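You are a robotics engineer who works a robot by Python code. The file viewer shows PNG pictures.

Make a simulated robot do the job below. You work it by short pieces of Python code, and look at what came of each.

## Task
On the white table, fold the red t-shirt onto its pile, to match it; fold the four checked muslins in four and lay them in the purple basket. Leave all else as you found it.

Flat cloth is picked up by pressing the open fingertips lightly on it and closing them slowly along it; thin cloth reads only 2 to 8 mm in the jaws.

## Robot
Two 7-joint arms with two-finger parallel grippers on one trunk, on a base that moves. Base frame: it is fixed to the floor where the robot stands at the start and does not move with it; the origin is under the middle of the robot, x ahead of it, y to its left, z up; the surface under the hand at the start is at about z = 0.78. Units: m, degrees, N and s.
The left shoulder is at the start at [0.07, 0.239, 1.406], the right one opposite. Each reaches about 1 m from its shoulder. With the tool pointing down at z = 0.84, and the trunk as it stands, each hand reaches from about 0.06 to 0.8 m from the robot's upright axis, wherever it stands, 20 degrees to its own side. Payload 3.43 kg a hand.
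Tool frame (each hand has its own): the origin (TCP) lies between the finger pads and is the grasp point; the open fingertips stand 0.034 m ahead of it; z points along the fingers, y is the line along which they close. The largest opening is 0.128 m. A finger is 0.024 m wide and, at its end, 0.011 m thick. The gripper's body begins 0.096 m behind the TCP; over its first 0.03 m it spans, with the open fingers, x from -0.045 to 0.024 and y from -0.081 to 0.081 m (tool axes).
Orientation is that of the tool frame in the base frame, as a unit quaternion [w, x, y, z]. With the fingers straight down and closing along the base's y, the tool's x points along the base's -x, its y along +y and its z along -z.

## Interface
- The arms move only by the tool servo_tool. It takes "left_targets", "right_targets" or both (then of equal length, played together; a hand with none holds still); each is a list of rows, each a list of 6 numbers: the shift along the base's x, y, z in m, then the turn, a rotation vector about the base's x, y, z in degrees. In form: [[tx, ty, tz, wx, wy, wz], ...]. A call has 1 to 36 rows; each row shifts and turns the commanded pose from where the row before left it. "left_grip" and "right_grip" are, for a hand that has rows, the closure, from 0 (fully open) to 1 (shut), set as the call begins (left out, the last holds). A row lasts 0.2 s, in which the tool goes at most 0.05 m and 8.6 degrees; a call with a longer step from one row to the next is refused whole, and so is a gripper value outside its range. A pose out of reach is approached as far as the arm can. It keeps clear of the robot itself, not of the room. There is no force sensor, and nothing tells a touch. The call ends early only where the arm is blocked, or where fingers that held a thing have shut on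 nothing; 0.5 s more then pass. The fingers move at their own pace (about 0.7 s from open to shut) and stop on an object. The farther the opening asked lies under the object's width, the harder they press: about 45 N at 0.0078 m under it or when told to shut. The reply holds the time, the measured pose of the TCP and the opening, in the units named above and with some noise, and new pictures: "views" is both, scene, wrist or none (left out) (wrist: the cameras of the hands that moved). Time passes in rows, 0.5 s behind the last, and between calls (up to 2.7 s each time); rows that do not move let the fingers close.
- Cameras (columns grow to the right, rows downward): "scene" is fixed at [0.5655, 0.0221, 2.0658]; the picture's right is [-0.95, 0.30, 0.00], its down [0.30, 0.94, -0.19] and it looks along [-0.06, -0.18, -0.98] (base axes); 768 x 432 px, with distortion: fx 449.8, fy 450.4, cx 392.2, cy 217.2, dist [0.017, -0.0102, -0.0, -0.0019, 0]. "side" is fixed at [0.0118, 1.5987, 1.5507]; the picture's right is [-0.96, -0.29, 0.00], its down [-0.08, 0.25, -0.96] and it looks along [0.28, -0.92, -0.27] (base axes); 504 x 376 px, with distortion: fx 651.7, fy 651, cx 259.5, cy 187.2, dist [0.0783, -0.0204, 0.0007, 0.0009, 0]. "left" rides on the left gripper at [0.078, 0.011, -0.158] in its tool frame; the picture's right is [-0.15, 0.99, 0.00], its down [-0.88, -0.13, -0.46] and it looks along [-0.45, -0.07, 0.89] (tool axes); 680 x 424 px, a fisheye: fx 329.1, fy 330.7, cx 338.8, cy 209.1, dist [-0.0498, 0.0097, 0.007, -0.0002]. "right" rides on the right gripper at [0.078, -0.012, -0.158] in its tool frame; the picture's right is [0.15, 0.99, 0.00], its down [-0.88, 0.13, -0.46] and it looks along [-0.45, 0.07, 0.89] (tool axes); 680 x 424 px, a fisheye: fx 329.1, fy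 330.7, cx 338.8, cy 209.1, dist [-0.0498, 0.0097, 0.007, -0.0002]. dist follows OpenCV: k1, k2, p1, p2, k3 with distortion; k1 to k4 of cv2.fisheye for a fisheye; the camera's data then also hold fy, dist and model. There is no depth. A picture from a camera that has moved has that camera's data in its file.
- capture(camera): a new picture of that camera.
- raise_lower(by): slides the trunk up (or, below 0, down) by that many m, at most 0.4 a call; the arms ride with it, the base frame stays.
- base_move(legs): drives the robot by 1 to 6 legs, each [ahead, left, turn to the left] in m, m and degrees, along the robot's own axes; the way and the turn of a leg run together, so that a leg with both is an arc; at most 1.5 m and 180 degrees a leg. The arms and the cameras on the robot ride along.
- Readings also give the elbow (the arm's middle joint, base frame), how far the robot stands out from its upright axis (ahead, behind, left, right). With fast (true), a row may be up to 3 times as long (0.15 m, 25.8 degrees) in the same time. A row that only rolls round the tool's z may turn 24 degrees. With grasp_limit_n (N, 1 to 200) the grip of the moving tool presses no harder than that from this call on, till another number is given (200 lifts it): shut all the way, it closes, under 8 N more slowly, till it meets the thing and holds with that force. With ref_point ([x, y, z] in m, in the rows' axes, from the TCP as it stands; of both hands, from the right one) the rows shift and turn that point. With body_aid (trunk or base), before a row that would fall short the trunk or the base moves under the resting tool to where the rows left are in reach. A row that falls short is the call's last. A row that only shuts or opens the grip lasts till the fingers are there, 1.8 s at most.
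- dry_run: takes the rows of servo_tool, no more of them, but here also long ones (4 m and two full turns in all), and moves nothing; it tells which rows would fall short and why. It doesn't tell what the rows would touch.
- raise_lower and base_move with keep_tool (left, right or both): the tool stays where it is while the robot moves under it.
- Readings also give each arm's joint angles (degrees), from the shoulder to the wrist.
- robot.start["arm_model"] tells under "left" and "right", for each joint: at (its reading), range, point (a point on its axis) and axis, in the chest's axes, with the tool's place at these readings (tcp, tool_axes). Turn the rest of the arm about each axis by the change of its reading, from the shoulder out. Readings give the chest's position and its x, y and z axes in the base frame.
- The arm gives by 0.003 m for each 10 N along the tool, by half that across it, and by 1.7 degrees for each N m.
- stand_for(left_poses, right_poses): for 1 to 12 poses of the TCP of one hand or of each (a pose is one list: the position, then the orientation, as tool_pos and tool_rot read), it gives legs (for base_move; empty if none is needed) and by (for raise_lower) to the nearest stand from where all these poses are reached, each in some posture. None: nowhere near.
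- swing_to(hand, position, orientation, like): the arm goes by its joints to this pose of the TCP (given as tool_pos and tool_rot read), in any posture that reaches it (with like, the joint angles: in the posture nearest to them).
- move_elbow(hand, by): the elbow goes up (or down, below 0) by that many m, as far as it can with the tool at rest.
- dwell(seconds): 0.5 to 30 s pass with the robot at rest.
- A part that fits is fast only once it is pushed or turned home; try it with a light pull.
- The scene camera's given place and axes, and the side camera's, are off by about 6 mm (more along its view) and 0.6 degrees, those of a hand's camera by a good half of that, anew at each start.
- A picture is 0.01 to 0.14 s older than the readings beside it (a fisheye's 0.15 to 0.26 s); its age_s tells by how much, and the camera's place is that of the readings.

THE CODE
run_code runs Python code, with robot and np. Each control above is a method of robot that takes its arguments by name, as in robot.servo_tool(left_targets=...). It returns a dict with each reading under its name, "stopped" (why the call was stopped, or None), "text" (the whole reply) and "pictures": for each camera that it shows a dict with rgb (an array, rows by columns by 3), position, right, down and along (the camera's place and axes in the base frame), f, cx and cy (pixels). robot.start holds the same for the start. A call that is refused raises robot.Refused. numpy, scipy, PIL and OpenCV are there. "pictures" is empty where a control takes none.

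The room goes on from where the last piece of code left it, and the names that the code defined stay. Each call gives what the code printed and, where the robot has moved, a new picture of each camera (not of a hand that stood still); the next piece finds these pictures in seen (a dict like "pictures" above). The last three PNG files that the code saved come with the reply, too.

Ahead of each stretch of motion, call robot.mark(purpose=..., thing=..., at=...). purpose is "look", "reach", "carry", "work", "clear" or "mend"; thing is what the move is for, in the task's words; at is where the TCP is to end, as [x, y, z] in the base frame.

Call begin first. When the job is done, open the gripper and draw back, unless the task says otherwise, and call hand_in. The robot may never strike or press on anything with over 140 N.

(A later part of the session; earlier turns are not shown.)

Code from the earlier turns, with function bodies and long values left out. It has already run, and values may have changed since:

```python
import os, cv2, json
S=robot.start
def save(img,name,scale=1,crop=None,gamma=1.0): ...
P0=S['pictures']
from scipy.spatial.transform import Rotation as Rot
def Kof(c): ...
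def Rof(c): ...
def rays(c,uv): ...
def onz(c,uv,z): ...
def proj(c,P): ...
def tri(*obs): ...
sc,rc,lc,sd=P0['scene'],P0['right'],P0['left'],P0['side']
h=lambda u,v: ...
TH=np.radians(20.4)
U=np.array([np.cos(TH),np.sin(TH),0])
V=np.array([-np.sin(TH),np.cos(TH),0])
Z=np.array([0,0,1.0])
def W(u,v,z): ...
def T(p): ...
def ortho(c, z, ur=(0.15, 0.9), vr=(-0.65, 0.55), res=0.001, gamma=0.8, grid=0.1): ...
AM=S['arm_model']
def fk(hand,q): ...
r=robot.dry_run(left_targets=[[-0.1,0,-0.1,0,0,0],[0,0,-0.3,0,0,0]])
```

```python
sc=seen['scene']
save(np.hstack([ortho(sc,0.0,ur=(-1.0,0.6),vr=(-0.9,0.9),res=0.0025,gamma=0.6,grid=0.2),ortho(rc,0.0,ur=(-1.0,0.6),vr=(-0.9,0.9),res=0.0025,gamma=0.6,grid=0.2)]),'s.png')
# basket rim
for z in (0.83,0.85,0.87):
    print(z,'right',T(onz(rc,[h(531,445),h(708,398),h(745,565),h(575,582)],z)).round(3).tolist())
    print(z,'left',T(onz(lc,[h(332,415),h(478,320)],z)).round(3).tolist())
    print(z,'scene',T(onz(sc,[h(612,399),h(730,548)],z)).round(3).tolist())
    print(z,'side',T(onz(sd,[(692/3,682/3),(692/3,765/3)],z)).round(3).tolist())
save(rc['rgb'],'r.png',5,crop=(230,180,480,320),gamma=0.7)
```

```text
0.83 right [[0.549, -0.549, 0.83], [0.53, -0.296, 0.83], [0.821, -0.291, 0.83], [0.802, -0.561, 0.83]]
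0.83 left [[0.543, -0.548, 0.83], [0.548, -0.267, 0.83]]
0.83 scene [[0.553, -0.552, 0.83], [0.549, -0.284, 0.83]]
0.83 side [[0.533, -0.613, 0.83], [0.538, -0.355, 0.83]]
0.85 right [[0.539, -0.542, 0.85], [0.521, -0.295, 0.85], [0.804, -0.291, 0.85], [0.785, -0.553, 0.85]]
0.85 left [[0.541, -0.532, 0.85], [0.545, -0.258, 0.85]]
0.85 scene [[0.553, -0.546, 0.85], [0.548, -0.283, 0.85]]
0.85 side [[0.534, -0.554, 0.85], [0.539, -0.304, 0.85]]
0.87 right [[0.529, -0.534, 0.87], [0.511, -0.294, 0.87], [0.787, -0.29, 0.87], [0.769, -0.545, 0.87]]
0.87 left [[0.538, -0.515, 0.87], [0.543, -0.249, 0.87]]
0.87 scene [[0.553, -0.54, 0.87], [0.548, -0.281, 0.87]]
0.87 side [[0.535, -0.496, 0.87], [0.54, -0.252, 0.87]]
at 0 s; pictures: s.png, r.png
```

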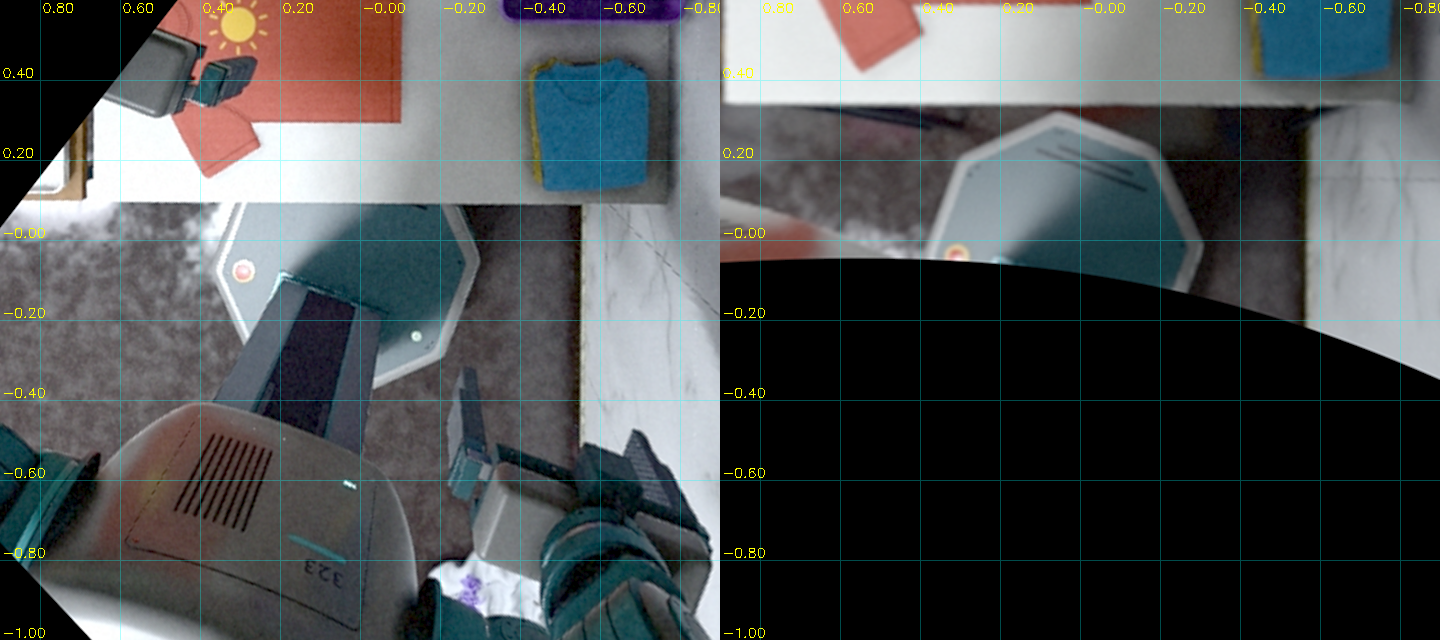

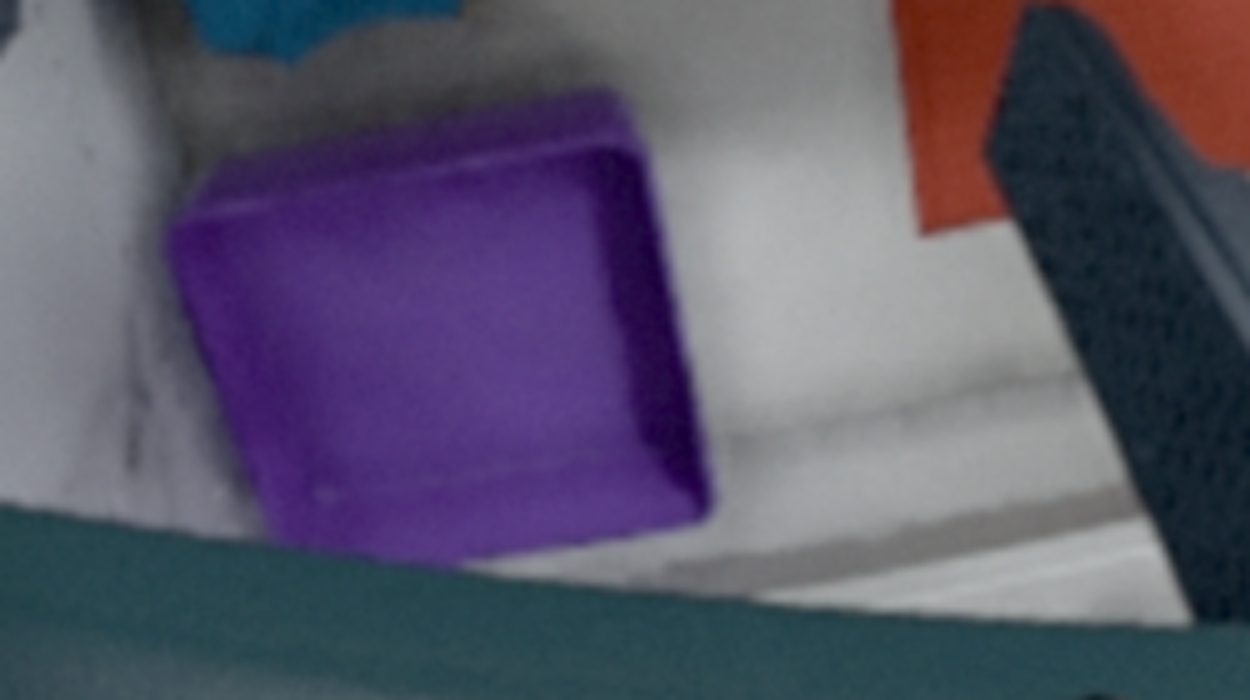

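```python
from scipy.spatial.transform import Slerp
from scipy.optimize import least_squares
RT=np.array([U,V,Z]).T      # table->base
R0=np.diag([-1.0,1,-1])
def ori(tilt=0,yaw=0,side=0,roll=0):
    """table-frame tool orientation: roll about own axis (ccw from above), tilt: fingers toward +u, side: fingers toward +v, then yaw"""
    return (Rot.from_euler('z',yaw,degrees=True)*Rot.from_euler('x',side,degrees=True)*Rot.from_euler('y',-tilt,degrees=True)*Rot.from_euler('z',roll,degrees=True)).as_matrix()@R0
def q2R(q): return Rot.from_quat([q[1],q[2],q[3],q[0]]).as_matrix()
def R2q(R):
    x=Rot.from_matrix(R).as_quat(); return [float(x[3]),float(x[0]),float(x[1]),float(x[2])]
ST=dict(S)
def chest(st=None):
    st=st or ST
    C=np.array(st['chest axes']).T; u_,s_,vt=np.linalg.svd(C)
    return RT.T@np.array(st['chest position']), RT.T@(u_@vt)
def mkchest(u,v,z,head=0): return np.array([u,v,z]), Rot.from_euler('z',head,degrees=True).as_matrix()
def fkT(hand,q,ch):
    p,R,pts,axs=fk(hand,q); c,C=ch
    return C@p+c, C@R, pts@C.T+c, axs@C.T
def ik(hand,p,R,ch,q0,w=0.002):
    rg=np.array(AM[hand]['range']); q0=np.clip(np.array(q0,float),rg[:,0]+.01,rg[:,1]-.01)
    def f(q):
        a,B,_,_=fkT(hand,q,ch)
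        return np.r_[(a-p)*10,Rot.from_matrix(B@R.T).as_rotvec()*3,np.radians(q-q0)*w*10]
    r=least_squares(f,q0,bounds=(rg[:,0],rg[:,1]))
    return r.x, float(np.linalg.norm(r.fun[:6]))/10
BOX={'shelf':((0.56,-0.6,1.17),(0.9,2.0,1.205)),'back':((0.80,-1,0),(1.2,2,3)),'wall':((-2,-1,0),(1,-0.55,3)),'table':((0.26,-0.6,0.73),(0.9,2,0.778)),
     'lid':((0.57,0.38,1.2),(0.8,1.2,1.5)),'tray':((0.27,0.37,0.7),(0.8,1.0,0.92))}
def dbox(P,b):
    lo,hi=np.array(b[0]),np.array(b[1]); d=np.maximum(lo-P,P-hi)
    return np.linalg.norm(np.maximum(d,0),axis=-1)+np.minimum(d.max(-1),0)
def hand_sph(p,R):
    L=[]
    for y in(-0.06,-0.03,0,0.03,0.06):
        for x in(-0.025,0.005): L.append((p+R@np.array([x,y,-0.115]),0.024))
    L.append((p+R@np.array([0.078,0,-0.165]),0.032))
    L.append((p+R@np.array([0,0,-0.16]),0.052));L.append((p+R@np.array([0,0,-0.236]),0.068))
    return L
def spheres(hand,q,ch):
    p,R,pts,axs=fkT(hand,q,ch); L=hand_sph(p,R)
    for t in np.linspace(0.2,1,7): L.append((pts[1]+(pts[3]-pts[1])*t,0.072))
    for t in np.linspace(0.15,1,7): L.append((pts[3]+(pts[5]-pts[3])*t,0.058))
    return np.array([a for a,b in L]),np.array([b for a,b in L])
def clear(hand,q,ch):
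    P,r=spheres(hand,q,ch)
    return {k:round(float((dbox(P,b)-r).min()),3) for k,b in BOX.items()}
def cur(hand):
    return T(ST[hand+'_tool_pos']), RT.T@q2R(ST[hand+'_tool_rot']), np.array(ST[hand+'_joint angles'])
print(chest()); print(clear('right',cur('right')[2],chest()),clear('left',cur('left')[2],chest()))
ch=mkchest(-0.04,0.24,1.405)
QN=[0,20,0,90,0,-80,0]
for hand,p in(('right',np.array([0.39,0.08,1.05])),('left',np.array([0.36,0.36,1.05]))):
    q,e=ik(hand,p,ori(15),ch,QN); print(hand,q.round(),e,clear(hand,q,ch))
    qa=cur(hand)[2]
    for t in np.linspace(0,1,9):
        qq=qa+(q-qa)*t; a=fkT(hand,qq,ch); print(round(t,2),a[0].round(2),a[2][3].round(2),clear(hand,qq,ch))
```

```text
(array([ 0.0038, -0.0011,  1.4052]), array([[ 0.9373,  0.3486,  0.0027],
       [-0.3486,  0.9373, -0.0008],
       [-0.0028, -0.0002,  1.    ]]))
{'shelf': 0.439, 'back': 0.5, 'wall': -0.002, 'table': 0.682, 'lid': 0.653, 'tray': 0.843} {'shelf': 0.291, 'back': 0.214, 'wall': 0.494, 'table': 0.592, 'lid': 0.035, 'tray': 0.469}
right [  40.   35.  -58.  139.   45. -115.   78.] 0.00011791130876258937 {'shelf': 0.152, 'back': 0.392, 'wall': 0.254, 'table': 0.288, 'lid': 0.281, 'tray': 0.308}
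0.0 [0.27 0.06 1.46] [ 0.1  -0.22  1.77] {'shelf': 0.43, 'back': 0.465, 'wall': 0.259, 'table': 0.662, 'lid': 0.36, 'tray': 0.659}
0.12 [0.31 0.09 1.49] [ 0.06 -0.3   1.71] {'shelf': 0.416, 'back': 0.424, 'wall': 0.173, 'table': 0.652, 'lid': 0.39, 'tray': 0.662}
0.25 [0.38 0.06 1.54] [ 0.04 -0.37  1.62] {'shelf': 0.394, 'back': 0.383, 'wall': 0.107, 'table': 0.637, 'lid': 0.456, 'tray': 0.659}
0.38 [ 0.46 -0.02  1.56] [ 0.04 -0.41  1.52] {'shelf': 0.319, 'back': 0.356, 'wall': 0.065, 'table': 0.619, 'lid': 0.483, 'tray': 0.65}
0.5 [ 0.52 -0.11  1.5 ] [ 0.06 -0.43  1.42] {'shelf': 0.23, 'back': 0.34, 'wall': 0.05, 'table': 0.598, 'lid': 0.511, 'tray': 0.636}
0.62 [ 0.56 -0.14  1.36] [ 0.1  -0.41  1.32] {'shelf': 0.143, 'back': 0.317, 'wall': 0.064, 'table': 0.492, 'lid': 0.485, 'tray': 0.611}
0.75 [ 0.55 -0.09  1.21] [ 0.15 -0.37  1.23] {'shelf': 0.097, 'back': 0.297, 'wall': 0.105, 'table': 0.396, 'lid': 0.411, 'tray': 0.504}
0.88 [0.48 0.01 1.1 ] [ 0.21 -0.31  1.17] {'shelf': 0.087, 'back': 0.327, 'wall': 0.17, 'table': 0.325, 'lid': 0.33, 'tray': 0.392}
1.0 [0.39 0.08 1.05] [ 0.28 -0.22  1.14] {'shelf': 0.152, 'back': 0.392, 'wall': 0.254, 'table': 0.288, 'lid': 0.281, 'tray': 0.308}
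left [  47.   31.  -70.  142.   46. -115.   92.] 0.00013247741391469303 {'shelf': 0.173, 'back': 0.412, 'wall': 0.826, 'table': 0.306, 'lid': 0.186, 'tray': 0.164}
0.0 [0.43 0.45 1.43] [0.3  0.75 1.58] {'shelf': 0.329, 'back': 0.303, 'wall': 0.917, 'table': 0.615, 'lid': 0.099, 'tray': 0.482}
0.12 [0.45 0.45 1.36] [0.33 0.75 1.54] {'shelf': 0.261, 'back': 0.291, 'wall': 0.906, 'table': 0.605, 'lid': 0.076, 'tray': 0.472}
0.25 [0.45 0.45 1.3 ] [0.36 0.74 1.49] {'shelf': 0.2, 'back': 0.29, 'wall': 0.893, 'table': 0.594, 'lid': 0.065, 'tray': 0.459}
0.38 [0.45 0.44 1.25] [0.38 0.73 1.44] {'shelf': 0.151, 'back': 0.298, 'wall': 0.877, 'table': 0.548, 'lid': 0.068, 'tray': 0.406}
0.5 [0.45 0.42 1.2 ] [0.38 0.72 1.38] {'shelf': 0.12, 'back': 0.313, 'wall': 0.865, 'table': 0.494, 'lid': 0.083, 'tray': 0.353}
0.62 [0.43 0.41 1.15] [0.38 0.71 1.32] {'shelf': 0.111, 'back': 0.331, 'wall': 0.855, 'table': 0.448, 'lid': 0.101, 'tray': 0.308}
0.75 [0.41 0.39 1.11] [0.37 0.7  1.26] {'shelf': 0.119, 'back': 0.356, 'wall': 0.843, 'table': 0.41, 'lid': 0.126, 'tray': 0.272}
0.88 [0.39 0.38 1.08] [0.35 0.69 1.21] {'shelf': 0.141, 'back': 0.381, 'wall': 0.833, 'table': 0.359, 'lid': 0.151, 'tray': 0.217}
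1.0 [0.36 0.36 1.05] [0.32 0.68 1.16] {'shelf': 0.173, 'back': 0.412, 'wall': 0.826, 'table': 0.306, 'lid': 0.186, 'tray': 0.164}
at 0 s; pictures: none, as the robot has not moved
```

```python
LOG=[]
def upd(r):
    for k,v in r.items():
        if k not in('pictures',): ST[k]=v
    LOG.append({k:v for k,v in r.items() if k not in('pictures','text')})
    if r.get('stopped'): print('STOPPED:',r['stopped'])
    return r
def base_now():
    x,y,hd=ST['robot x, y, heading']; p=T([x,y,0]); return p[0],p[1],hd-np.degrees(TH)
def leg_to(u,v,head=0):
    u0,v0,h0=base_now(); a=np.radians(h0); th=np.radians(head-h0)
    d=np.array([[np.cos(a),np.sin(a)],[-np.sin(a),np.cos(a)]])@np.array([u-u0,v-v0])
    if abs(th)>1e-4:
        M=np.array([[np.sin(th),-(1-np.cos(th))],[1-np.cos(th),np.sin(th)]])/th; d=np.linalg.solve(M,d)
    return [float(d[0]),float(d[1]),float(np.degrees(th))]
def Wl(p): return [float(x) for x in RT@np.array(p,float)]
def mark(purpose,thing,p): robot.mark(purpose=purpose,thing=thing,at=Wl(p))
def status():
    ch=chest(); print('t',ST['time_s'],'base',np.round(base_now(),3),'chest z',ch[0][2].round(3))
    for hd in('left','right'):
        p,R,q=cur(hd); print(hd,p.round(4),'z',R[:,2].round(2),'y',R[:,1].round(2),'w',ST[hd+'_width'],'q',q.round(),'elb',T(ST[hd+'_elbow']).round(2),{k:v for k,v in clear(hd,q,ch).items() if v<0.08})
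mark('reach','red t-shirt',[0.39,0.07,0.96])
r=upd(robot.base_move(legs=[leg_to(-0.03,0.25,0)])); print(r['text']); status()
```

```text
time_s: 2.8
left_tool_pos: [0.2625, 0.585, 1.4238]
left_tool_rot: [-0.002, -0.175, 0.985, -0.001]
left_width: 0.1281
left_joint angles: [122.7, 44.3, -90.4, 113.7, 120.9, -100.5, 72.2]
left_elbow: [0.035, 0.826, 1.583]
right_tool_pos: [0.2448, 0.1665, 1.4546]
right_tool_rot: [-0.002, -0.175, 0.985, 0.0]
right_width: 0.1281
right_joint angles: [-8.1, 146.0, 49.2, 131.9, -29.5, 72.2, -118.1]
right_elbow: [0.18, -0.158, 1.768]
trunk travel left (down, up): [-0.886, 0.054]
robot x, y, heading: [-0.1137, 0.2231, 20.1]
stands out: [0.53, 0.3, 0.58, 0.54]
chest position: [-0.1089, 0.2232, 1.4052]
chest axes: [[0.9383, 0.3458, -0.0031], [-0.3458, 0.9383, 0.0006], [0.0031, 0.0005, 1.0]]
t 2.8 base [-0.029  0.249 -0.3  ] chest z 1.405
left [0.45   0.4568 1.4238] z [-0. -0. -1.] y [ 0.  1. -0.] w 0.1281 q [ 123.   44.  -90.  114.  121. -100.   72.] elb [0.32 0.76 1.58] {}
right [0.2875 0.0707 1.4546] z [-0.  0. -1.] y [0. 1. 0.] w 0.1281 q [  -8.  146.   49.  132.  -30.   72. -118.] elb [ 0.11 -0.21  1.77] {}
at 3 s; pictures: scene, right, left, side
```

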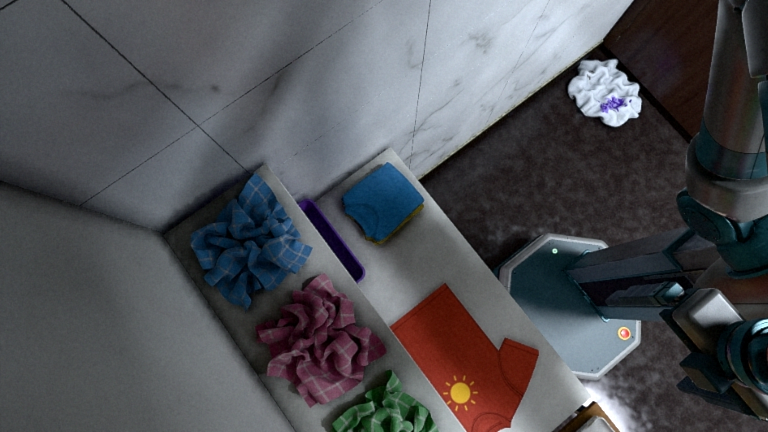

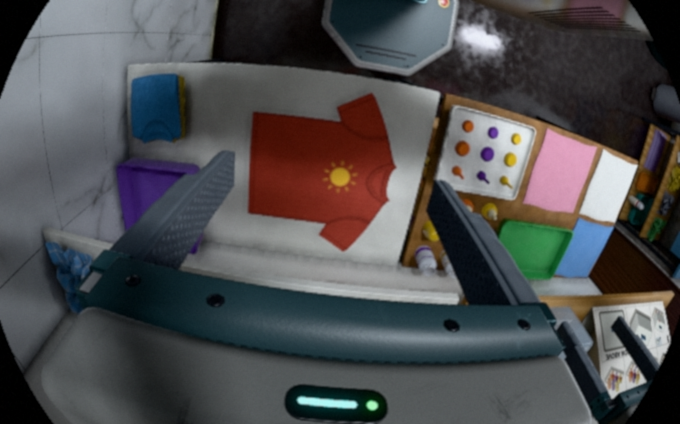

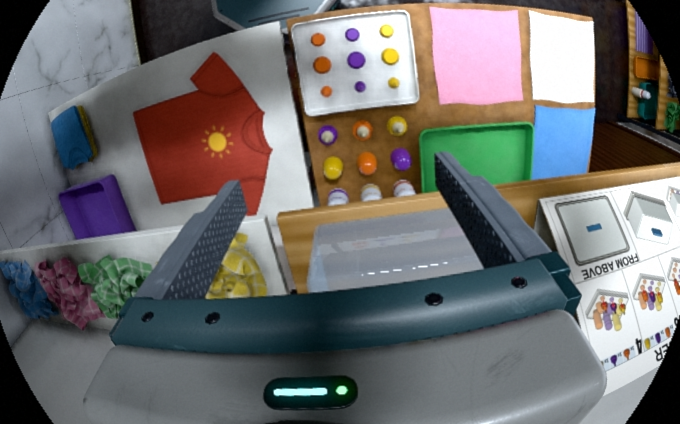

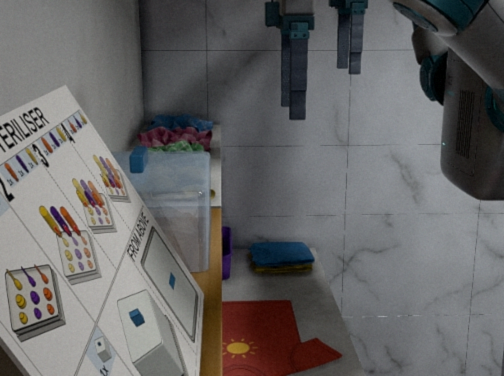

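```python
P1=dict(seen)
ch=chest()
def show_swing(hand,p,R,ch,QN=QN):
    q,e=ik(hand,p,R,ch,QN); print(hand,q.round(),e,clear(hand,q,ch))
    qa=cur(hand)[2]
    for t in np.linspace(0,1,9):
        qq=qa+(q-qa)*t; a=fkT(hand,qq,ch); print(round(t,2),a[0].round(2),a[2][3].round(2),{k:v for k,v in clear(hand,qq,ch).items() if v<0.12})
    return q
qR=show_swing('right',np.array([0.37,0.04,0.94]),ori(10),ch)
ch2=mkchest(-0.03,0.10,1.405)
qL=show_swing('left',np.array([0.32,0.17,0.94]),ori(10),ch2)
for hand,p,R in(('right',[0.395,-0.108,0.814],ori(20)),('right',[0.49,-0.108,0.824],ori(-20)),('left',[0.325,0.145,0.814],ori(20)),('left',[0.45,0.145,0.93],ori(0)),('left',[0.56,0.145,0.824],ori(-20))):
    q,e=ik(hand,np.array(p),R,ch2,QN); print(hand,q.round(),round(e,4),fkT(hand,q,ch2)[2][3].round(2),clear(hand,q,ch2))
ch3=mkchest(0.0,0.10,1.22)
for hand,p,R in(('right',[0.67,-0.108,0.814],ori(0)),('right',[0.57,-0.108,0.824],ori(40)),('left',[0.74,0.145,0.814],ori(0)),('left',[0.62,0.145,0.90],ori(20)),('left',[0.50,0.145,0.824],ori(40))):
    q,e=ik(hand,np.array(p),R,ch3,QN); print(hand,q.round(),round(e,4),fkT(hand,q,ch3)[2][3].round(2),clear(hand,q,ch3))
```

```text
right [   6.   26.  -28.  133.   22. -115.   42.] 9.08030629214869e-05 {'shelf': 0.163, 'back': 0.401, 'wall': 0.315, 'table': 0.211, 'lid': 0.346, 'tray': 0.277}
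0.0 [0.28 0.07 1.46] [ 0.11 -0.21  1.77] {}
0.12 [0.34 0.1  1.48] [ 0.1 -0.3  1.7] {}
0.25 [0.41 0.07 1.54] [ 0.08 -0.37  1.6 ] {'wall': 0.107}
0.38 [ 0.49 -0.02  1.55] [ 0.08 -0.41  1.49] {'wall': 0.066}
0.5 [ 0.55 -0.14  1.48] [ 0.07 -0.42  1.38] {'wall': 0.057}
0.62 [ 0.58 -0.21  1.33] [ 0.07 -0.4   1.26] {'shelf': 0.096, 'wall': 0.081}
0.75 [ 0.55 -0.19  1.15] [ 0.08 -0.34  1.16] {'shelf': 0.073}
0.88 [ 0.48 -0.09  1.  ] [ 0.09 -0.26  1.08] {'shelf': 0.104}
1.0 [0.37 0.04 0.94] [ 0.11 -0.16  1.02] {}
left [  25.   23.  -67.  133.   26. -115.   79.] 0.00015894303551643852 {'shelf': 0.213, 'back': 0.451, 'wall': 0.636, 'table': 0.197, 'lid': 0.277, 'tray': 0.061}
0.0 [0.44 0.31 1.43] [0.31 0.61 1.58] {'lid': 0.09}
0.12 [0.47 0.31 1.35] [0.36 0.6  1.53] {'lid': 0.057}
0.25 [0.48 0.29 1.27] [0.39 0.58 1.46] {'lid': 0.053}
0.38 [0.48 0.28 1.2 ] [0.4  0.57 1.39] {'shelf': 0.093, 'lid': 0.068}
0.5 [0.47 0.26 1.13] [0.4  0.55 1.31] {'shelf': 0.057, 'lid': 0.088}
0.62 [0.45 0.23 1.06] [0.38 0.53 1.23] {'shelf': 0.071, 'lid': 0.117}
0.75 [0.41 0.21 1.01] [0.34 0.51 1.16] {'shelf': 0.114}
0.88 [0.37 0.19 0.97] [0.29 0.5  1.1 ] {'tray': 0.105}
1.0 [0.32 0.17 0.94] [0.22 0.48 1.04] {'tray': 0.061}
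right [-11.   3.  -8. 117.  -1. -85.   9.] 0.0 [-0.01 -0.16  0.98] {'shelf': 0.212, 'back': 0.397, 'wall': 0.317, 'table': 0.118, 'lid': 0.507, 'tray': 0.394}
right [  26.   11.  -24.   76.   27. -115.   22.] 0.0001 [ 0.25 -0.21  1.04] {'shelf': 0.056, 'back': 0.161, 'wall': 0.266, 'table': 0.121, 'lid': 0.444, 'tray': 0.394}
left [-19.  -9. -25. 116. -22. -83.  18.] 0.0 [-0.07  0.26  1.  ] {'shelf': 0.275, 'back': 0.467, 'wall': 0.611, 'table': 0.118, 'lid': 0.366, 'tray': 0.141}
left [  30.   12.  -49.  106.   33. -115.   58.] 0.0001 [0.27 0.4  1.05] {'shelf': 0.042, 'back': 0.282, 'wall': 0.611, 'table': 0.198, 'lid': 0.188, 'tray': 0.056}
left [  38.  -14.   -6.   46.   -2. -106.   15.] 0.0 [0.32 0.23 1.1 ] {'shelf': 0.051, 'back': 0.091, 'wall': 0.611, 'table': 0.122, 'lid': 0.189, 'tray': 0.141}
right [  43.   13.  -25.   81.   29. -115.   24.] 0.0001 [ 0.37 -0.22  0.93] {'shelf': 0.052, 'back': 0.062, 'wall': 0.254, 'table': 0.084, 'lid': 0.443, 'tray': 0.394}
right [  7.   3.  -8. 126.  -2. -93.   8.] 0.0 [ 0.15 -0.16  0.8 ] {'shelf': 0.15, 'back': 0.261, 'wall': 0.322, 'table': 0.027, 'lid': 0.479, 'tray': 0.394}
left [  53.  -14.   -7.   50.   -3. -104.   14.] 0.0 [0.42 0.23 1.  ] {'shelf': 0.052, 'back': -0.008, 'wall': 0.611, 'table': 0.127, 'lid': 0.201, 'tray': 0.088}
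left [  46.   10.  -46.  105.   28. -115.   54.] 0.0001 [0.39 0.39 0.94] {'shelf': -0.015, 'back': 0.172, 'wall': 0.611, 'table': 0.094, 'lid': 0.164, 'tray': -0.048}
left [ -1. -12. -27. 128. -26. -93.  13.] 0.0 [0.09 0.23 0.81] {'shelf': 0.201, 'back': 0.331, 'wall': 0.611, 'table': 0.07, 'lid': 0.309, 'tray': 0.13}
at 3 s; pictures: none, as the robot has not moved
```

```python
def swing(hand,p,R,like=None):
    kw=dict(hand=hand,position=Wl(p),orientation=R2q(RT@R))
    if like is not None: kw['like']=[float(x) for x in like]
    return upd(robot.swing_to(**kw))
p=np.array([0.35,0.04,0.95]);R=ori(20)
q,e=ik('right',p,R,chest(),[0,25,-20,110,20,-90,20]);print(q.round(),e)
mark('reach','red t-shirt',p)
try:
    r=swing('right',p,R,q);print(r['text'])
except robot.Refused as ex: print('refused',ex)
status()
```

```text
[  -5.   20.  -23.  141.    7. -110.   31.] 1.4101540625710482e-05
refused it found no way there; nothing moved
t 2.8 base [-0.029  0.249 -0.3  ] chest z 1.405
left [0.45   0.4568 1.4238] z [-0. -0. -1.] y [ 0.  1. -0.] w 0.1281 q [ 123.   44.  -90.  114.  121. -100.   72.] elb [0.32 0.76 1.58] {}
right [0.2875 0.0707 1.4546] z [-0.  0. -1.] y [0. 1. 0.] w 0.1281 q [  -8.  146.   49.  132.  -30.   72. -118.] elb [ 0.11 -0.21  1.77] {}
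at 3 s; pictures: scene, side
```

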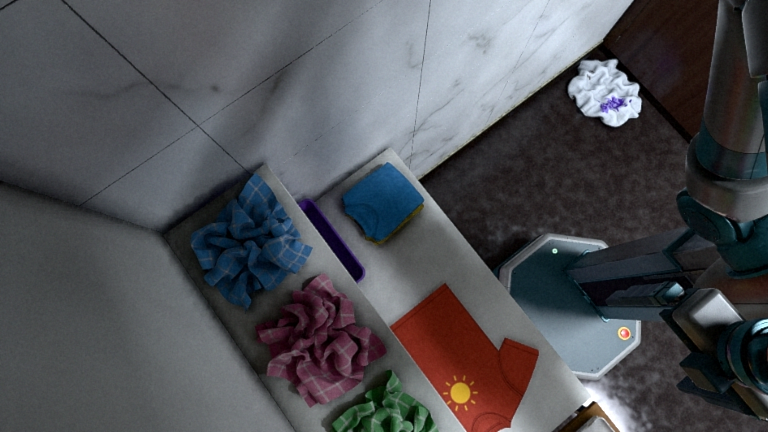

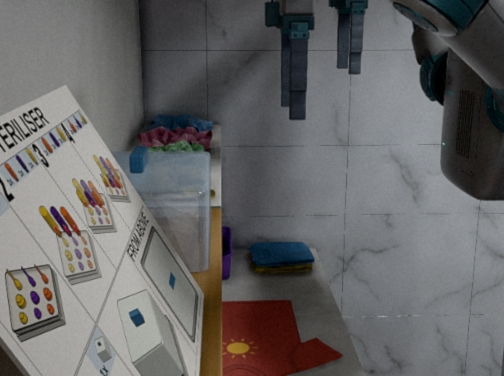

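```python
def dev(hand,qa,qb,ch,n=15):
    Ps=np.array([fkT(hand,qa+(qb-qa)*t,ch)[0] for t in np.linspace(0,1,n)])
    a,b=Ps[0],Ps[-1]; d=b-a; t=np.clip((Ps-a)@d/(d@d),0,1)
    return np.linalg.norm(Ps-a-t[:,None]*d,axis=1).max(), min(a[2],b[2])-Ps[:,2].min()
def minclear(hand,qa,qb,ch,n=15):
    cs=[clear(hand,qa+(qb-qa)*t,ch) for t in np.linspace(0,1,n)]
    return {k:min(c[k] for c in cs) for k in cs[0]}
ch=chest();qa=cur('right')[2]
p=np.array([0.37,0.04,0.94]);R=ori(20)
qb,e=ik('right',p,R,ch,[0,25,-20,110,20,-90,20]);print(qb.round(),dev('right',qa,qb,ch))
for t in (0.45,0.5,0.55,0.6):
  for d4 in (0,8):
    for d3 in (0,-15):
        qm=qa+(qb-qa)*t; qm[3]+=d4; qm[2]+=d3; qm[3]=min(qm[3],140)
        print(t,d4,d3,qm.round(),fkT('right',qm,ch)[0].round(2),np.round(dev('right',qa,qm,ch),3),np.round(dev('right',qm,qb,ch),3),min(minclear('right',qa,qm,ch).values()),min(minclear('right',qm,qb,ch).values()))
```

```text
[  -4.   20.  -22.  137.    8. -108.   31.] (np.float64(0.3568246699249866), np.float64(0.0))
0.45 0 0 [ -6.  89.  17. 134. -13.  -9. -51.] [ 0.52 -0.07  1.5 ] [0.077 0.   ] [0.204 0.   ] 0.057 0.057
0.45 0 -15 [ -6.  89.   2. 134. -13.  -9. -51.] [ 0.53 -0.07  1.38] [0.068 0.   ] [0.158 0.   ] 0.057 0.057
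0.45 8 0 [ -6.  89.  17. 140. -13.  -9. -51.] [ 0.48 -0.03  1.5 ] [0.063 0.002] [0.209 0.   ] 0.057 0.057
0.45 8 -15 [ -6.  89.   2. 140. -13.  -9. -51.] [ 0.49 -0.03  1.38] [0.052 0.   ] [0.166 0.   ] 0.057 0.057
0.5 0 0 [ -6.  83.  13. 135. -11. -18. -44.] [ 0.54 -0.12  1.47] [0.095 0.   ] [0.174 0.   ] 0.057 0.059
0.5 0 -15 [ -6.  83.  -2. 135. -11. -18. -44.] [ 0.54 -0.1   1.34] [0.087 0.   ] [0.132 0.   ] 0.057 0.06
0.5 8 0 [ -6.  83.  13. 140. -11. -18. -44.] [ 0.51 -0.07  1.47] [0.08  0.002] [0.18 0.  ] 0.057 0.059
0.5 8 -15 [ -6.  83.  -2. 140. -11. -18. -44.] [ 0.51 -0.06  1.35] [0.07 0.  ] [0.14 0.  ] 0.057 0.06
0.55 0 0 [ -6.  77.  10. 135.  -9. -27. -36.] [ 0.55 -0.15  1.42] [0.115 0.   ] [0.145 0.   ] 0.057 0.067
0.55 0 -15 [ -6.  77.  -5. 135.  -9. -27. -36.] [ 0.55 -0.12  1.29] [0.109 0.   ] [0.107 0.   ] 0.057 0.069
0.55 8 0 [ -6.  77.  10. 140.  -9. -27. -36.] [ 0.53 -0.11  1.43] [0.099 0.   ] [0.15 0.  ] 0.057 0.067
0.55 8 -15 [ -6.  77.  -5. 140.  -9. -27. -36.] [ 0.52 -0.08  1.31] [0.092 0.   ] [0.114 0.   ] 0.057 0.069
0.6 0 0 [ -5.  70.   6. 135.  -7. -36. -29.] [ 0.56 -0.18  1.37] [0.137 0.   ] [0.117 0.   ] 0.057 0.081
0.6 0 -15 [ -5.  70.  -9. 135.  -7. -36. -29.] [ 0.55 -0.14  1.24] [0.133 0.   ] [0.083 0.   ] 0.057 0.084
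0.6 8 0 [ -5.  70.   6. 140.  -7. -36. -29.] [ 0.54 -0.14  1.38] [0.121 0.   ] [0.121 0.   ] 0.057 0.081
0.6 8 -15 [ -5.  70.  -9. 140.  -7. -36. -29.] [ 0.53 -0.1   1.26] [0.116 0.   ] [0.089 0.   ] 0.057 0.084
at 3 s; pictures: none, as the robot has not moved
```

```python
def tipmax(hand,qa,qb,ch):
    o=[]
    for t in np.linspace(0,1,21):
        p,R,_,_=fkT(hand,qa+(qb-qa)*t,ch)
        for y in(-0.075,0.075): o.append(p+R@np.array([0,y,0.034]))
    o=np.array(o); return o[o[:,0].argmax()], dbox(o,BOX['shelf']).min()
qm=np.array([-12,80,-6,140,-10,-28,-36.])
print(fkT('right',qm,ch)[0],dev('right',qa,qm,ch),dev('right',qm,qb,ch),tipmax('right',qa,qm,ch),tipmax('right',qm,qb,ch))
if tipmax('right',qm,qb,ch)[1]>0.025:
    pm,Rm,_,_=fkT('right',qm,ch)
    mark('reach','red t-shirt',p)
    try:
        swing('right',pm,Rm,qm); status()
        if np.abs(cur('right')[2]-qm).max()<12:
            swing('right',p,R,qb)
    except robot.Refused as ex: print('refused',ex)
    status()
```

```text
[ 0.5106 -0.0891  1.2547] (np.float64(0.09515998696615931), np.float64(0.0)) (np.float64(0.11034097456398996), np.float64(0.0)) (array([ 0.5672, -0.0839,  1.2972]), np.float64(0.013334074633880366)) (array([ 0.567 , -0.1339,  1.2379]), np.float64(-0.0034462363177605315))
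at 3 s; pictures: none, as the robot has not moved
```

```python
rng=np.random.default_rng(0);best=[]
for i in range(1500):
    qm=np.array([rng.uniform(-45,10),rng.uniform(55,110),rng.uniform(-30,30),rng.uniform(132,141),rng.uniform(-40,20),rng.uniform(-80,10),-30.])
    d1=dev('right',qa,qm,ch,9);d2=dev('right',qm,qb,ch,9)
    if max(d1[0],d2[0])>0.17 or max(d1[1],d2[1])>0.03: continue
    c=min(tipmax('right',qa,qm,ch)[1],tipmax('right',qm,qb,ch)[1]); best.append((c,qm,d1[0],d2[0]))
best.sort(key=lambda x:-x[0])
for b in best[:10]: 
    pm,Rm,_,_=fkT('right',b[1],ch); print(round(b[0],3),b[1].round(),round(b[2],3),round(b[3],3),pm.round(2),Rm[:,2].round(2))
```

```text
0.166 [-44.  82. -19. 141.  14.   6. -30.] 0.081 0.053 [0.23 0.03 1.05] [ 0.36  0.85 -0.38]
0.16 [-40. 103. -23. 141. -13.   7. -30.] 0.08 0.119 [ 0.22 -0.02  1.05] [ 0.11  0.77 -0.63]
0.156 [-41. 101. -20. 141. -21.  10. -30.] 0.078 0.13 [ 0.22 -0.    1.06] [ 0.09  0.81 -0.58]
0.154 [-40.  87. -18. 139. -11.   9. -30.] 0.076 0.101 [0.25 0.02 1.06] [ 0.29  0.86 -0.43]
0.14 [-37.  95. -23. 137.  20.   5. -30.] 0.09 0.075 [ 0.26 -0.03  1.04] [ 0.29  0.76 -0.58]
0.14 [-44.  85. -23. 138. -34.   6. -30.] 0.11 0.109 [0.19 0.01 1.01] [ 0.23  0.82 -0.53]
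0.127 [-40.  84. -18. 139.  15.  -1. -30.] 0.096 0.071 [ 0.27 -0.    1.03] [ 0.41  0.75 -0.51]
0.122 [-35.  84. -17. 138. -22.  10. -30.] 0.075 0.126 [0.28 0.02 1.07] [ 0.34  0.85 -0.39]
0.12 [-37.  96. -26. 133.  -7.   5. -30.] 0.106 0.1 [ 0.25 -0.06  1.  ] [ 0.25  0.71 -0.66]
0.116 [-44.  60.   3. 141.  10.   7. -30.] 0.055 0.078 [0.34 0.   1.15] [ 0.7   0.71 -0.04]
at 3 s; pictures: none, as the robot has not moved
```

```python
qm=np.array([-28,78,-8,139,-8,-15,-30.])
pm,Rm,_,_=fkT('right',qm,ch)
c=min(tipmax('right',qa,qm,ch)[1],tipmax('right',qm,qb,ch)[1])
print(pm,dev('right',qa,qm,ch),dev('right',qm,qb,ch),c,minclear('right',qa,qm,ch),minclear('right',qm,qb,ch))
if c>0.05:
    mark('reach','red t-shirt',p)
    try:
        swing('right',pm,Rm,qm); status()
        if np.abs(cur('right')[2]-qm).max()<12:
            swing('right',p,R,qb)
    except robot.Refused as ex: print('refused',ex)
    status()
```

```text
[ 0.4232 -0.0439  1.1233] (np.float64(0.08736040861158186), np.float64(0.0)) (np.float64(0.10084182593775995), np.float64(0.0)) 0.05577619525013923 {'shelf': 0.129, 'back': 0.334, 'wall': 0.057, 'table': 0.303, 'lid': 0.342, 'tray': 0.488} {'shelf': 0.153, 'back': 0.391, 'wall': 0.067, 'table': 0.229, 'lid': 0.358, 'tray': 0.274}
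t 7.5 base [-0.029  0.249 -0.3  ] chest z 1.406
left [0.4492 0.4566 1.4242] z [-0. -0. -1.] y [ 0.  1. -0.] w 0.1281 q [ 123.   44.  -90.  114.  121. -100.   72.] elb [0.32 0.76 1.58] {}
right [ 0.4228 -0.0434  1.1232] z [ 0.75  0.56 -0.36] y [-0.21 -0.31 -0.93] w 0.1281 q [-30.  78.  -6. 140.  -8. -15. -30.] elb [ 0.02 -0.41  1.31] {'wall': 0.067}
t 11.1 base [-0.029  0.249 -0.3  ] chest z 1.405
left [0.4494 0.4584 1.4239] z [-0. -0. -1.] y [ 0.  1. -0.] w 0.1281 q [ 123.   44.  -90.  114.  121. -100.   72.] elb [0.32 0.76 1.58] {}
right [0.369  0.041  0.9402] z [ 0.34 -0.   -0.94] y [ 0.  1. -0.] w 0.1281 q [  -4.   19.  -22.  138.    8. -108.   30.] elb [ 0.04 -0.12  1.  ] {}
at 11 s; pictures: scene, right, side
```

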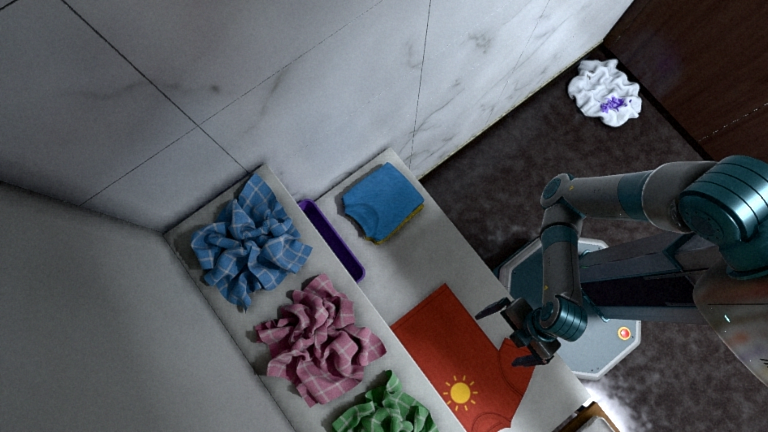

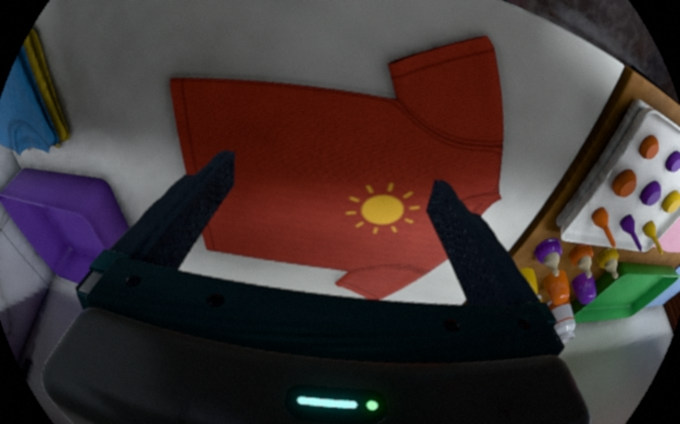

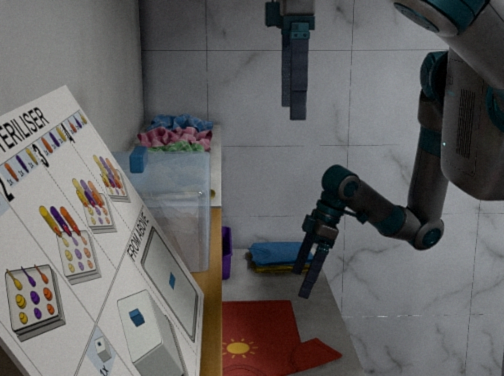

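```python
P2=dict(seen)
mark('reach','red t-shirt',[0.37,-0.11,0.94])
r=upd(robot.base_move(legs=[leg_to(-0.03,0.10,0)])); status()
ch=chest();qa=cur('left')[2]
p=np.array([0.34,0.15,0.92]);R=ori(20)
qb,e=ik('left',p,R,ch,[0,20,-40,125,10,-100,40]);print(qb.round(),dev('left',qa,qb,ch),tipmax('left',qa,qb,ch),minclear('left',qa,qb,ch))
if tipmax('left',qa,qb,ch)[1]>0.03 and dev('left',qa,qb,ch)[0]<0.19:
    mark('reach','red t-shirt',p)
    try: swing('left',p,R,qb)
    except robot.Refused as ex: print('refused',ex)
    status()
```

```text
t 13.3 base [-0.026  0.099  0.1  ] chest z 1.405
left [0.4473 0.3136 1.4238] z [-0. -0. -1.] y [ 0.  1. -0.] w 0.1281 q [ 123.   44.  -90.  114.  121. -100.   72.] elb [0.32 0.62 1.58] {}
right [ 0.369  -0.1049  0.9406] z [ 0.34 -0.   -0.94] y [-0.  1. -0.] w 0.1281 q [  -4.   19.  -22.  138.    8. -108.   30.] elb [ 0.04 -0.27  1.  ] {}
[   3.   10.  -49.  130.   -7. -111.   46.] (np.float64(0.12760443279602413), np.float64(0.0)) (array([0.5488, 0.2845, 1.1338]), np.float64(0.01339816863765287)) {'shelf': 0.022, 'back': 0.239, 'wall': 0.603, 'table': 0.173, 'lid': 0.046, 'tray': 0.046}
at 13 s; pictures: scene, right, left, side
```

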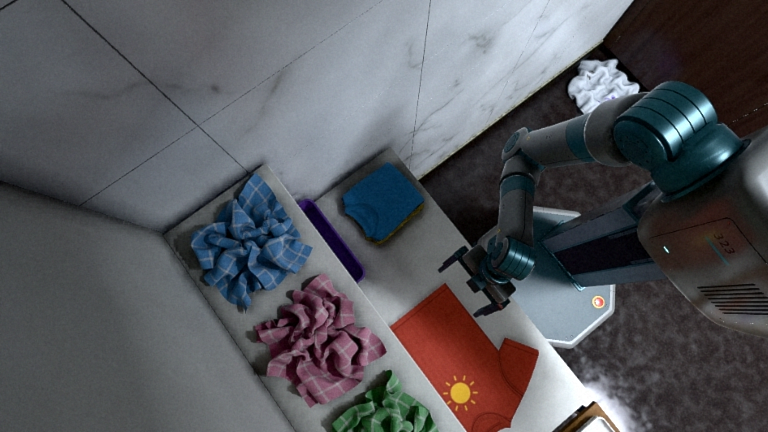

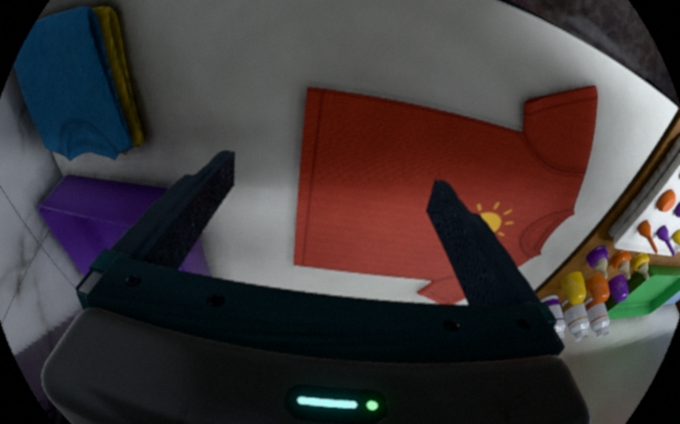

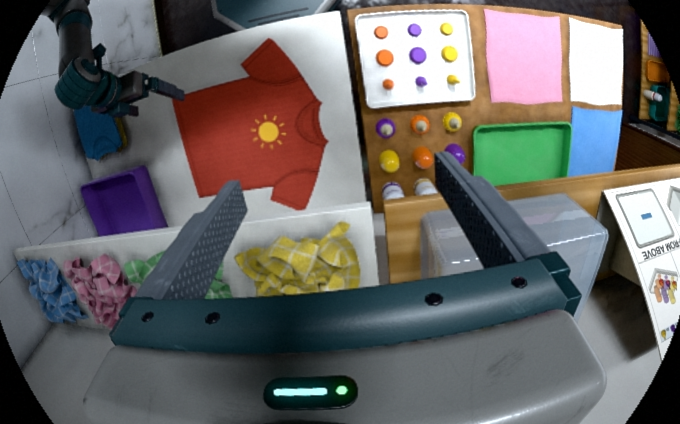

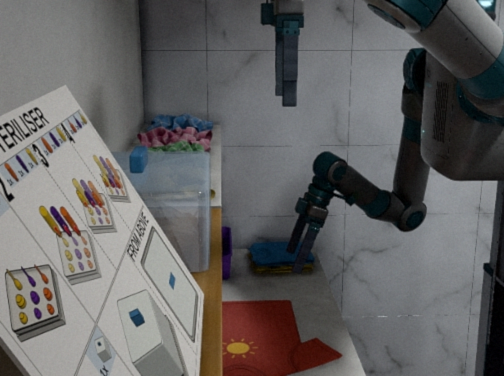

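```python
P3=dict(seen)
for u_,z_,tl in((0.31,0.90,15),(0.30,0.92,10),(0.30,0.92,20),(0.31,0.88,20)):
  for q0 in ([0,20,-40,125,10,-100,40],[10,35,-60,125,30,-100,60],[-10,5,-25,125,-10,-95,20]):
    p=np.array([u_,0.15,z_]);R=ori(tl)
    qb,e=ik('left',p,R,ch,q0);print(u_,z_,tl,qb.round(),np.round(dev('left',qa,qb,ch),3),round(tipmax('left',qa,qb,ch)[1],3),minclear('left',qa,qb,ch))
```

```text
0.31 0.9 15 [   0.   10.  -49.  129.   -5. -112.   47.] [0.135 0.   ] 0.022 {'shelf': 0.023, 'back': 0.24, 'wall': 0.604, 'table': 0.172, 'lid': 0.046, 'tray': 0.051}
0.31 0.9 15 [  15.   19.  -66.  129.    9. -111.   70.] [0.127 0.   ] 0.04 {'shelf': 0.031, 'back': 0.249, 'wall': 0.616, 'table': 0.18, 'lid': 0.042, 'tray': 0.055}
0.31 0.9 15 [ -12.   -4.  -33.  129.  -19. -107.   23.] [0.174 0.   ] 0.004 {'shelf': 0.022, 'back': 0.233, 'wall': 0.566, 'table': 0.164, 'lid': 0.054, 'tray': 0.043}
0.3 0.92 10 [  22.   20.  -69.  131.   20. -115.   78.] [0.119 0.   ] 0.056 {'shelf': 0.046, 'back': 0.253, 'wall': 0.616, 'table': 0.183, 'lid': 0.046, 'tray': 0.053}
0.3 0.92 10 [  22.   20.  -69.  131.   20. -115.   78.] [0.119 0.   ] 0.056 {'shelf': 0.046, 'back': 0.253, 'wall': 0.616, 'table': 0.183, 'lid': 0.046, 'tray': 0.053}
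0.3 0.92 10 [ -11.   -9.  -31.  131.  -20. -115.   18.] [0.181 0.   ] 0.002 {'shelf': 0.035, 'back': 0.236, 'wall': 0.561, 'table': 0.164, 'lid': 0.056, 'tray': 0.043}
0.3 0.92 20 [  -2.   10.  -52.  133.  -11. -112.   47.] [0.138 0.   ] 0.023 {'shelf': 0.032, 'back': 0.243, 'wall': 0.602, 'table': 0.172, 'lid': 0.046, 'tray': 0.049}
0.3 0.92 20 [  14.   19.  -69.  133.    2. -114.   71.] [0.134 0.   ] 0.04 {'shelf': 0.039, 'back': 0.253, 'wall': 0.616, 'table': 0.18, 'lid': 0.043, 'tray': 0.055}
0.3 0.92 20 [ -15.   -4.  -36.  133.  -23. -105.   23.] [0.172 0.   ] 0.008 {'shelf': 0.033, 'back': 0.238, 'wall': 0.563, 'table': 0.165, 'lid': 0.055, 'tray': 0.04}
0.31 0.88 20 [  -3.   12.  -50.  127.  -11. -104.   48.] [0.144 0.   ] 0.016 {'shelf': 0.019, 'back': 0.235, 'wall': 0.604, 'table': 0.174, 'lid': 0.043, 'tray': 0.05}
0.31 0.88 20 [  13.   21.  -68.  127.    1. -106.   70.] [0.138 0.   ] 0.033 {'shelf': 0.025, 'back': 0.244, 'wall': 0.616, 'table': 0.184, 'lid': 0.037, 'tray': 0.06}
0.31 0.88 20 [-16.  -2. -34. 127. -21. -97.  25.] [0.18 0.  ] 0.002 {'shelf': 0.016, 'back': 0.23, 'wall': 0.566, 'table': 0.166, 'lid': 0.053, 'tray': 0.04}
at 13 s; pictures: none, as the robot has not moved
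```

```python
p=np.array([0.30,0.15,0.91]);R=ori(12)
qb,e=ik('left',p,R,ch,[20,22,-68,129,18,-112,76]);print(qb.round(),tipmax('left',qa,qb,ch))
mark('reach','red t-shirt',p)
try: swing('left',p,R,qb)
except robot.Refused as ex: print('refused',ex)
status()
```

```text
[  20.   20.  -70.  130.   16. -113.   77.] (array([0.5085, 0.357 , 1.1705]), np.float64(0.051456264141192753))
t 19.7 base [-0.026  0.099  0.1  ] chest z 1.405
left [0.2997 0.1496 0.9099] z [ 0.21  0.   -0.98] y [0. 1. 0.] w 0.1281 q [  18.   20.  -68.  131.   14. -114.   75.] elb [0.18 0.46 1.02] {'tray': 0.06}
right [ 0.369  -0.1062  0.9404] z [ 0.34 -0.   -0.94] y [-0.  1. -0.] w 0.1281 q [  -4.   19.  -22.  138.    8. -108.   30.] elb [ 0.04 -0.27  1.  ] {}
at 20 s; pictures: scene, left, side
```

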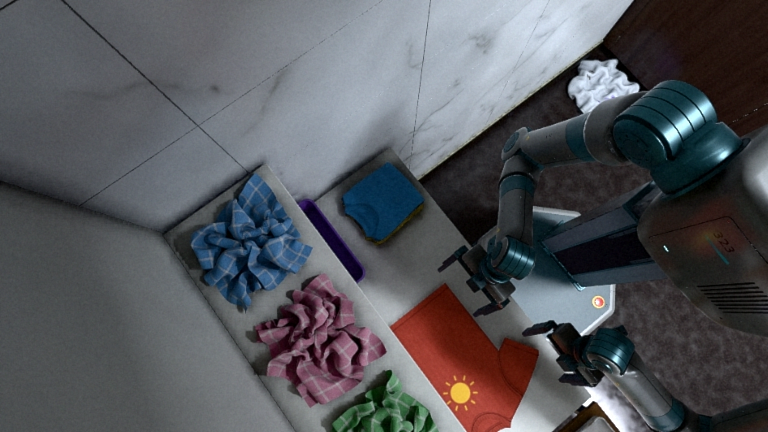

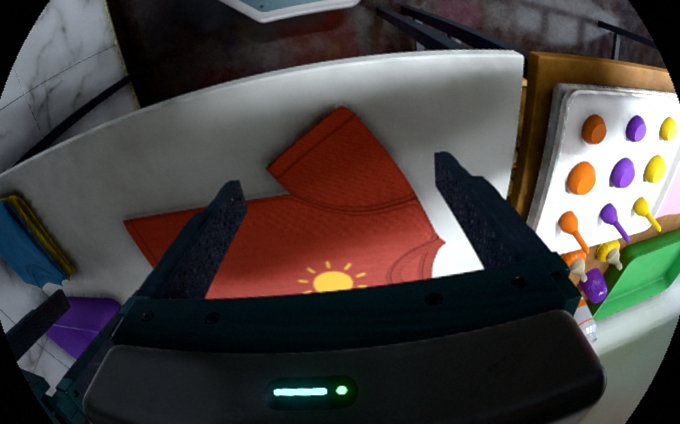

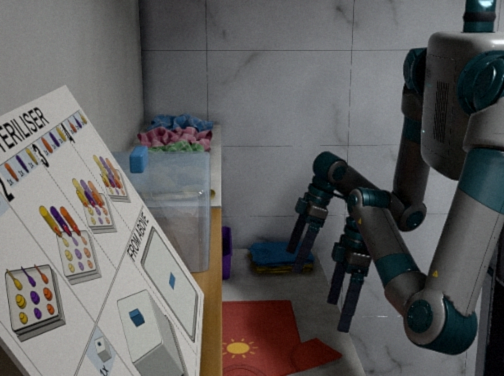

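```python
P4=dict(seen)
from scipy.ndimage import map_coordinates, gaussian_filter
views=[('scene',P1['scene']),('side',P1['side']),('right',P0['right']),('left',P0['left']),('right',P1['right']),('left',P1['left']),('right',P2['right']),('right',P3['right']),('left',P3['left']),('left',P4['left'])]
poly0=np.array([[0.383,-0.135],[0.383,0.093],[0.346,0.080],[0.297,0.160],[0.415,0.222],[0.478,0.252],[0.588,0.252],[0.651,0.222],[0.769,0.160],[0.72,0.080],[0.683,0.093],[0.683,-0.135]])
edges=[(0,1),(1,2),(2,3),(3,4),(4,5),(6,7),(7,8),(8,9),(9,10),(10,11),(11,0)]
def adj(c,x):
    R=Rof(c); d=dict(c); d['position']=np.array(c['position'])+R.T@x[:3]
    R2=Rot.from_rotvec(x[3:]).as_matrix()@R; d['right'],d['down'],d['along']=R2; return d
names=['scene','side','left','right']
def unpack(x):
    cal={n:x[6*i:6*i+6] for i,n in enumerate(names)}; z=x[24]; poly=x[25:49].reshape(-1,2); nv=x[49:].reshape(-1,6); return cal,z,poly,nv
def TW(p): return np.array(p)@RT.T
def find_edges(c,poly,z,rng_px):
    im=c['rgb'].astype(float); g=gaussian_filter(im,(0.6,0.6,0)); out=[]
    for ei,(a,b) in enumerate(edges):
        L=np.linalg.norm(poly[a]-poly[b]); n=max(2,int(L/0.012))
        for t in np.linspace(0.15,0.85,n):
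            q=poly[a]+(poly[b]-poly[a])*t; d=(poly[b]-poly[a])/L; nn=np.array([d[1],-d[0]])
            if cv2.pointPolygonTest(poly.astype(np.float32),tuple(map(float,q+nn*0.003)),False)>0: nn=-nn
            p0=proj(c,TW([*q,z]));p1=proj(c,TW([*(q+d*0.002),z]));p2=proj(c,TW([*(q+nn*0.002),z]))
            tt=(p1-p0)/np.linalg.norm(p1-p0); m=np.array([tt[1],-tt[0]]); m*=np.sign(m@(p2-p0))
            s=np.arange(-rng_px-3,rng_px+3.01,0.25); pp=p0+s[:,None]*m
            if pp.min()<2 or pp[:,0].max()>im.shape[1]-3 or pp[:,1].max()>im.shape[0]-3: continue
            pr=np.stack([map_coordinates(g[...,k],[pp[:,1],pp[:,0]],order=1) for k in range(3)],-1)
            i_,o_=pr[:4].mean(0),pr[-4:].mean(0)
            if not(i_[0]>1.6*i_[1] and abs(o_[0]-o_[1])<0.12*o_[1] and o_[1]>max(1.8*i_[1],70)): continue
            y=pr[:,1]-(i_[1]+o_[1])/2; k=np.where((y[:-1]<0)&(y[1:]>=0))[0]
            if len(k)!=1: continue
            k=k[0]; out.append((ei,p0+m*(s[k]+0.25*(-y[k])/(y[k+1]-y[k]))))
    return out
x=np.r_[np.zeros(24),0.78,poly0.ravel(),np.zeros(6*len(views))]
sig=np.r_[np.tile([.006,.006,.008,.0105,.0105,.0105],2),np.tile([.003,.003,.004,.006,.006,.006],2),0.02,np.full(24,0.02),np.tile([.0008,.0008,.0005,.001,.001,.001],len(views))]
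x0=x.copy()
for it,rp in enumerate((7,4,3)):
    cal,z,poly,nv=unpack(x)
    OB=[find_edges(adj(c,cal[n]+nv[i]),poly,z,rp) for i,(n,c) in enumerate(views)]
    def res(x):
        cal,z,poly,nv=unpack(x); r=[(x-x0)/sig]
        for i,(n,c) in enumerate(views):
            if not OB[i]: continue
            cc=adj(c,cal[n]+nv[i]); P=T(onz(cc,np.array([o[1] for o in OB[i]]),z)); e=np.array([edges[o[0]] for o in OB[i]])
            a=poly[e[:,0]];d=poly[e[:,1]]-a; d/=np.linalg.norm(d,axis=1)[:,None]
            dist=(P[:,0]-a[:,0])*d[:,1]-(P[:,1]-a[:,1])*d[:,0]
            rr=np.linalg.norm(P-T(cc['position']),axis=1)
            r.append(dist/(rr/cc['f']*0.8))
        return np.concatenate(r)
    o=least_squares(res,x,loss='soft_l1',x_scale=sig); x=o.x
    print([len(b) for b in OB],np.std(o.fun[len(x):]))
cal,z,poly,nv=unpack(x); cov=np.linalg.inv(o.jac.T@o.jac)
print('z',z,np.sqrt(cov[24,24]));print(poly);print(cal)
CAL=cal
def cam(name,pics=None):
    pics=pics or seen; return adj(pics[name],CAL[name])
```

```text
[62, 31, 87, 80, 113, 103, 75, 90, 101, 14] 0.6140847503800116
[63, 32, 89, 81, 114, 106, 87, 94, 104, 18] 0.43886722118031724
[63, 31, 91, 82, 115, 106, 87, 98, 104, 19] 0.33001203444792065
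z 0.7813053885856233 0.002522241081737276
[[ 0.3789 -0.1395]
 [ 0.3792  0.0911]
 [ 0.3424  0.074 ]
 [ 0.2883  0.1607]
 [ 0.3746  0.2099]
 [ 0.4777  0.2526]
 [ 0.5869  0.2492]
 [ 0.6763  0.2128]
 [ 0.7667  0.1625]
 [ 0.7193  0.0734]
 [ 0.6775  0.0935]
 [ 0.6769 -0.1387]]
{'scene': array([ 0.0011,  0.0001,  0.0144, -0.0055,  0.0013,  0.0077]), 'side': array([-0.0014, -0.0032,  0.0121,  0.0027,  0.0009,  0.0068]), 'left': array([ 0.0014,  0.0026, -0.0013, -0.0028,  0.0072,  0.004 ]), 'right': array([ 0.003 , -0.002 ,  0.0012, -0.0005,  0.0005,  0.0008])}
at 20 s; pictures: none, as the robot has not moved
```

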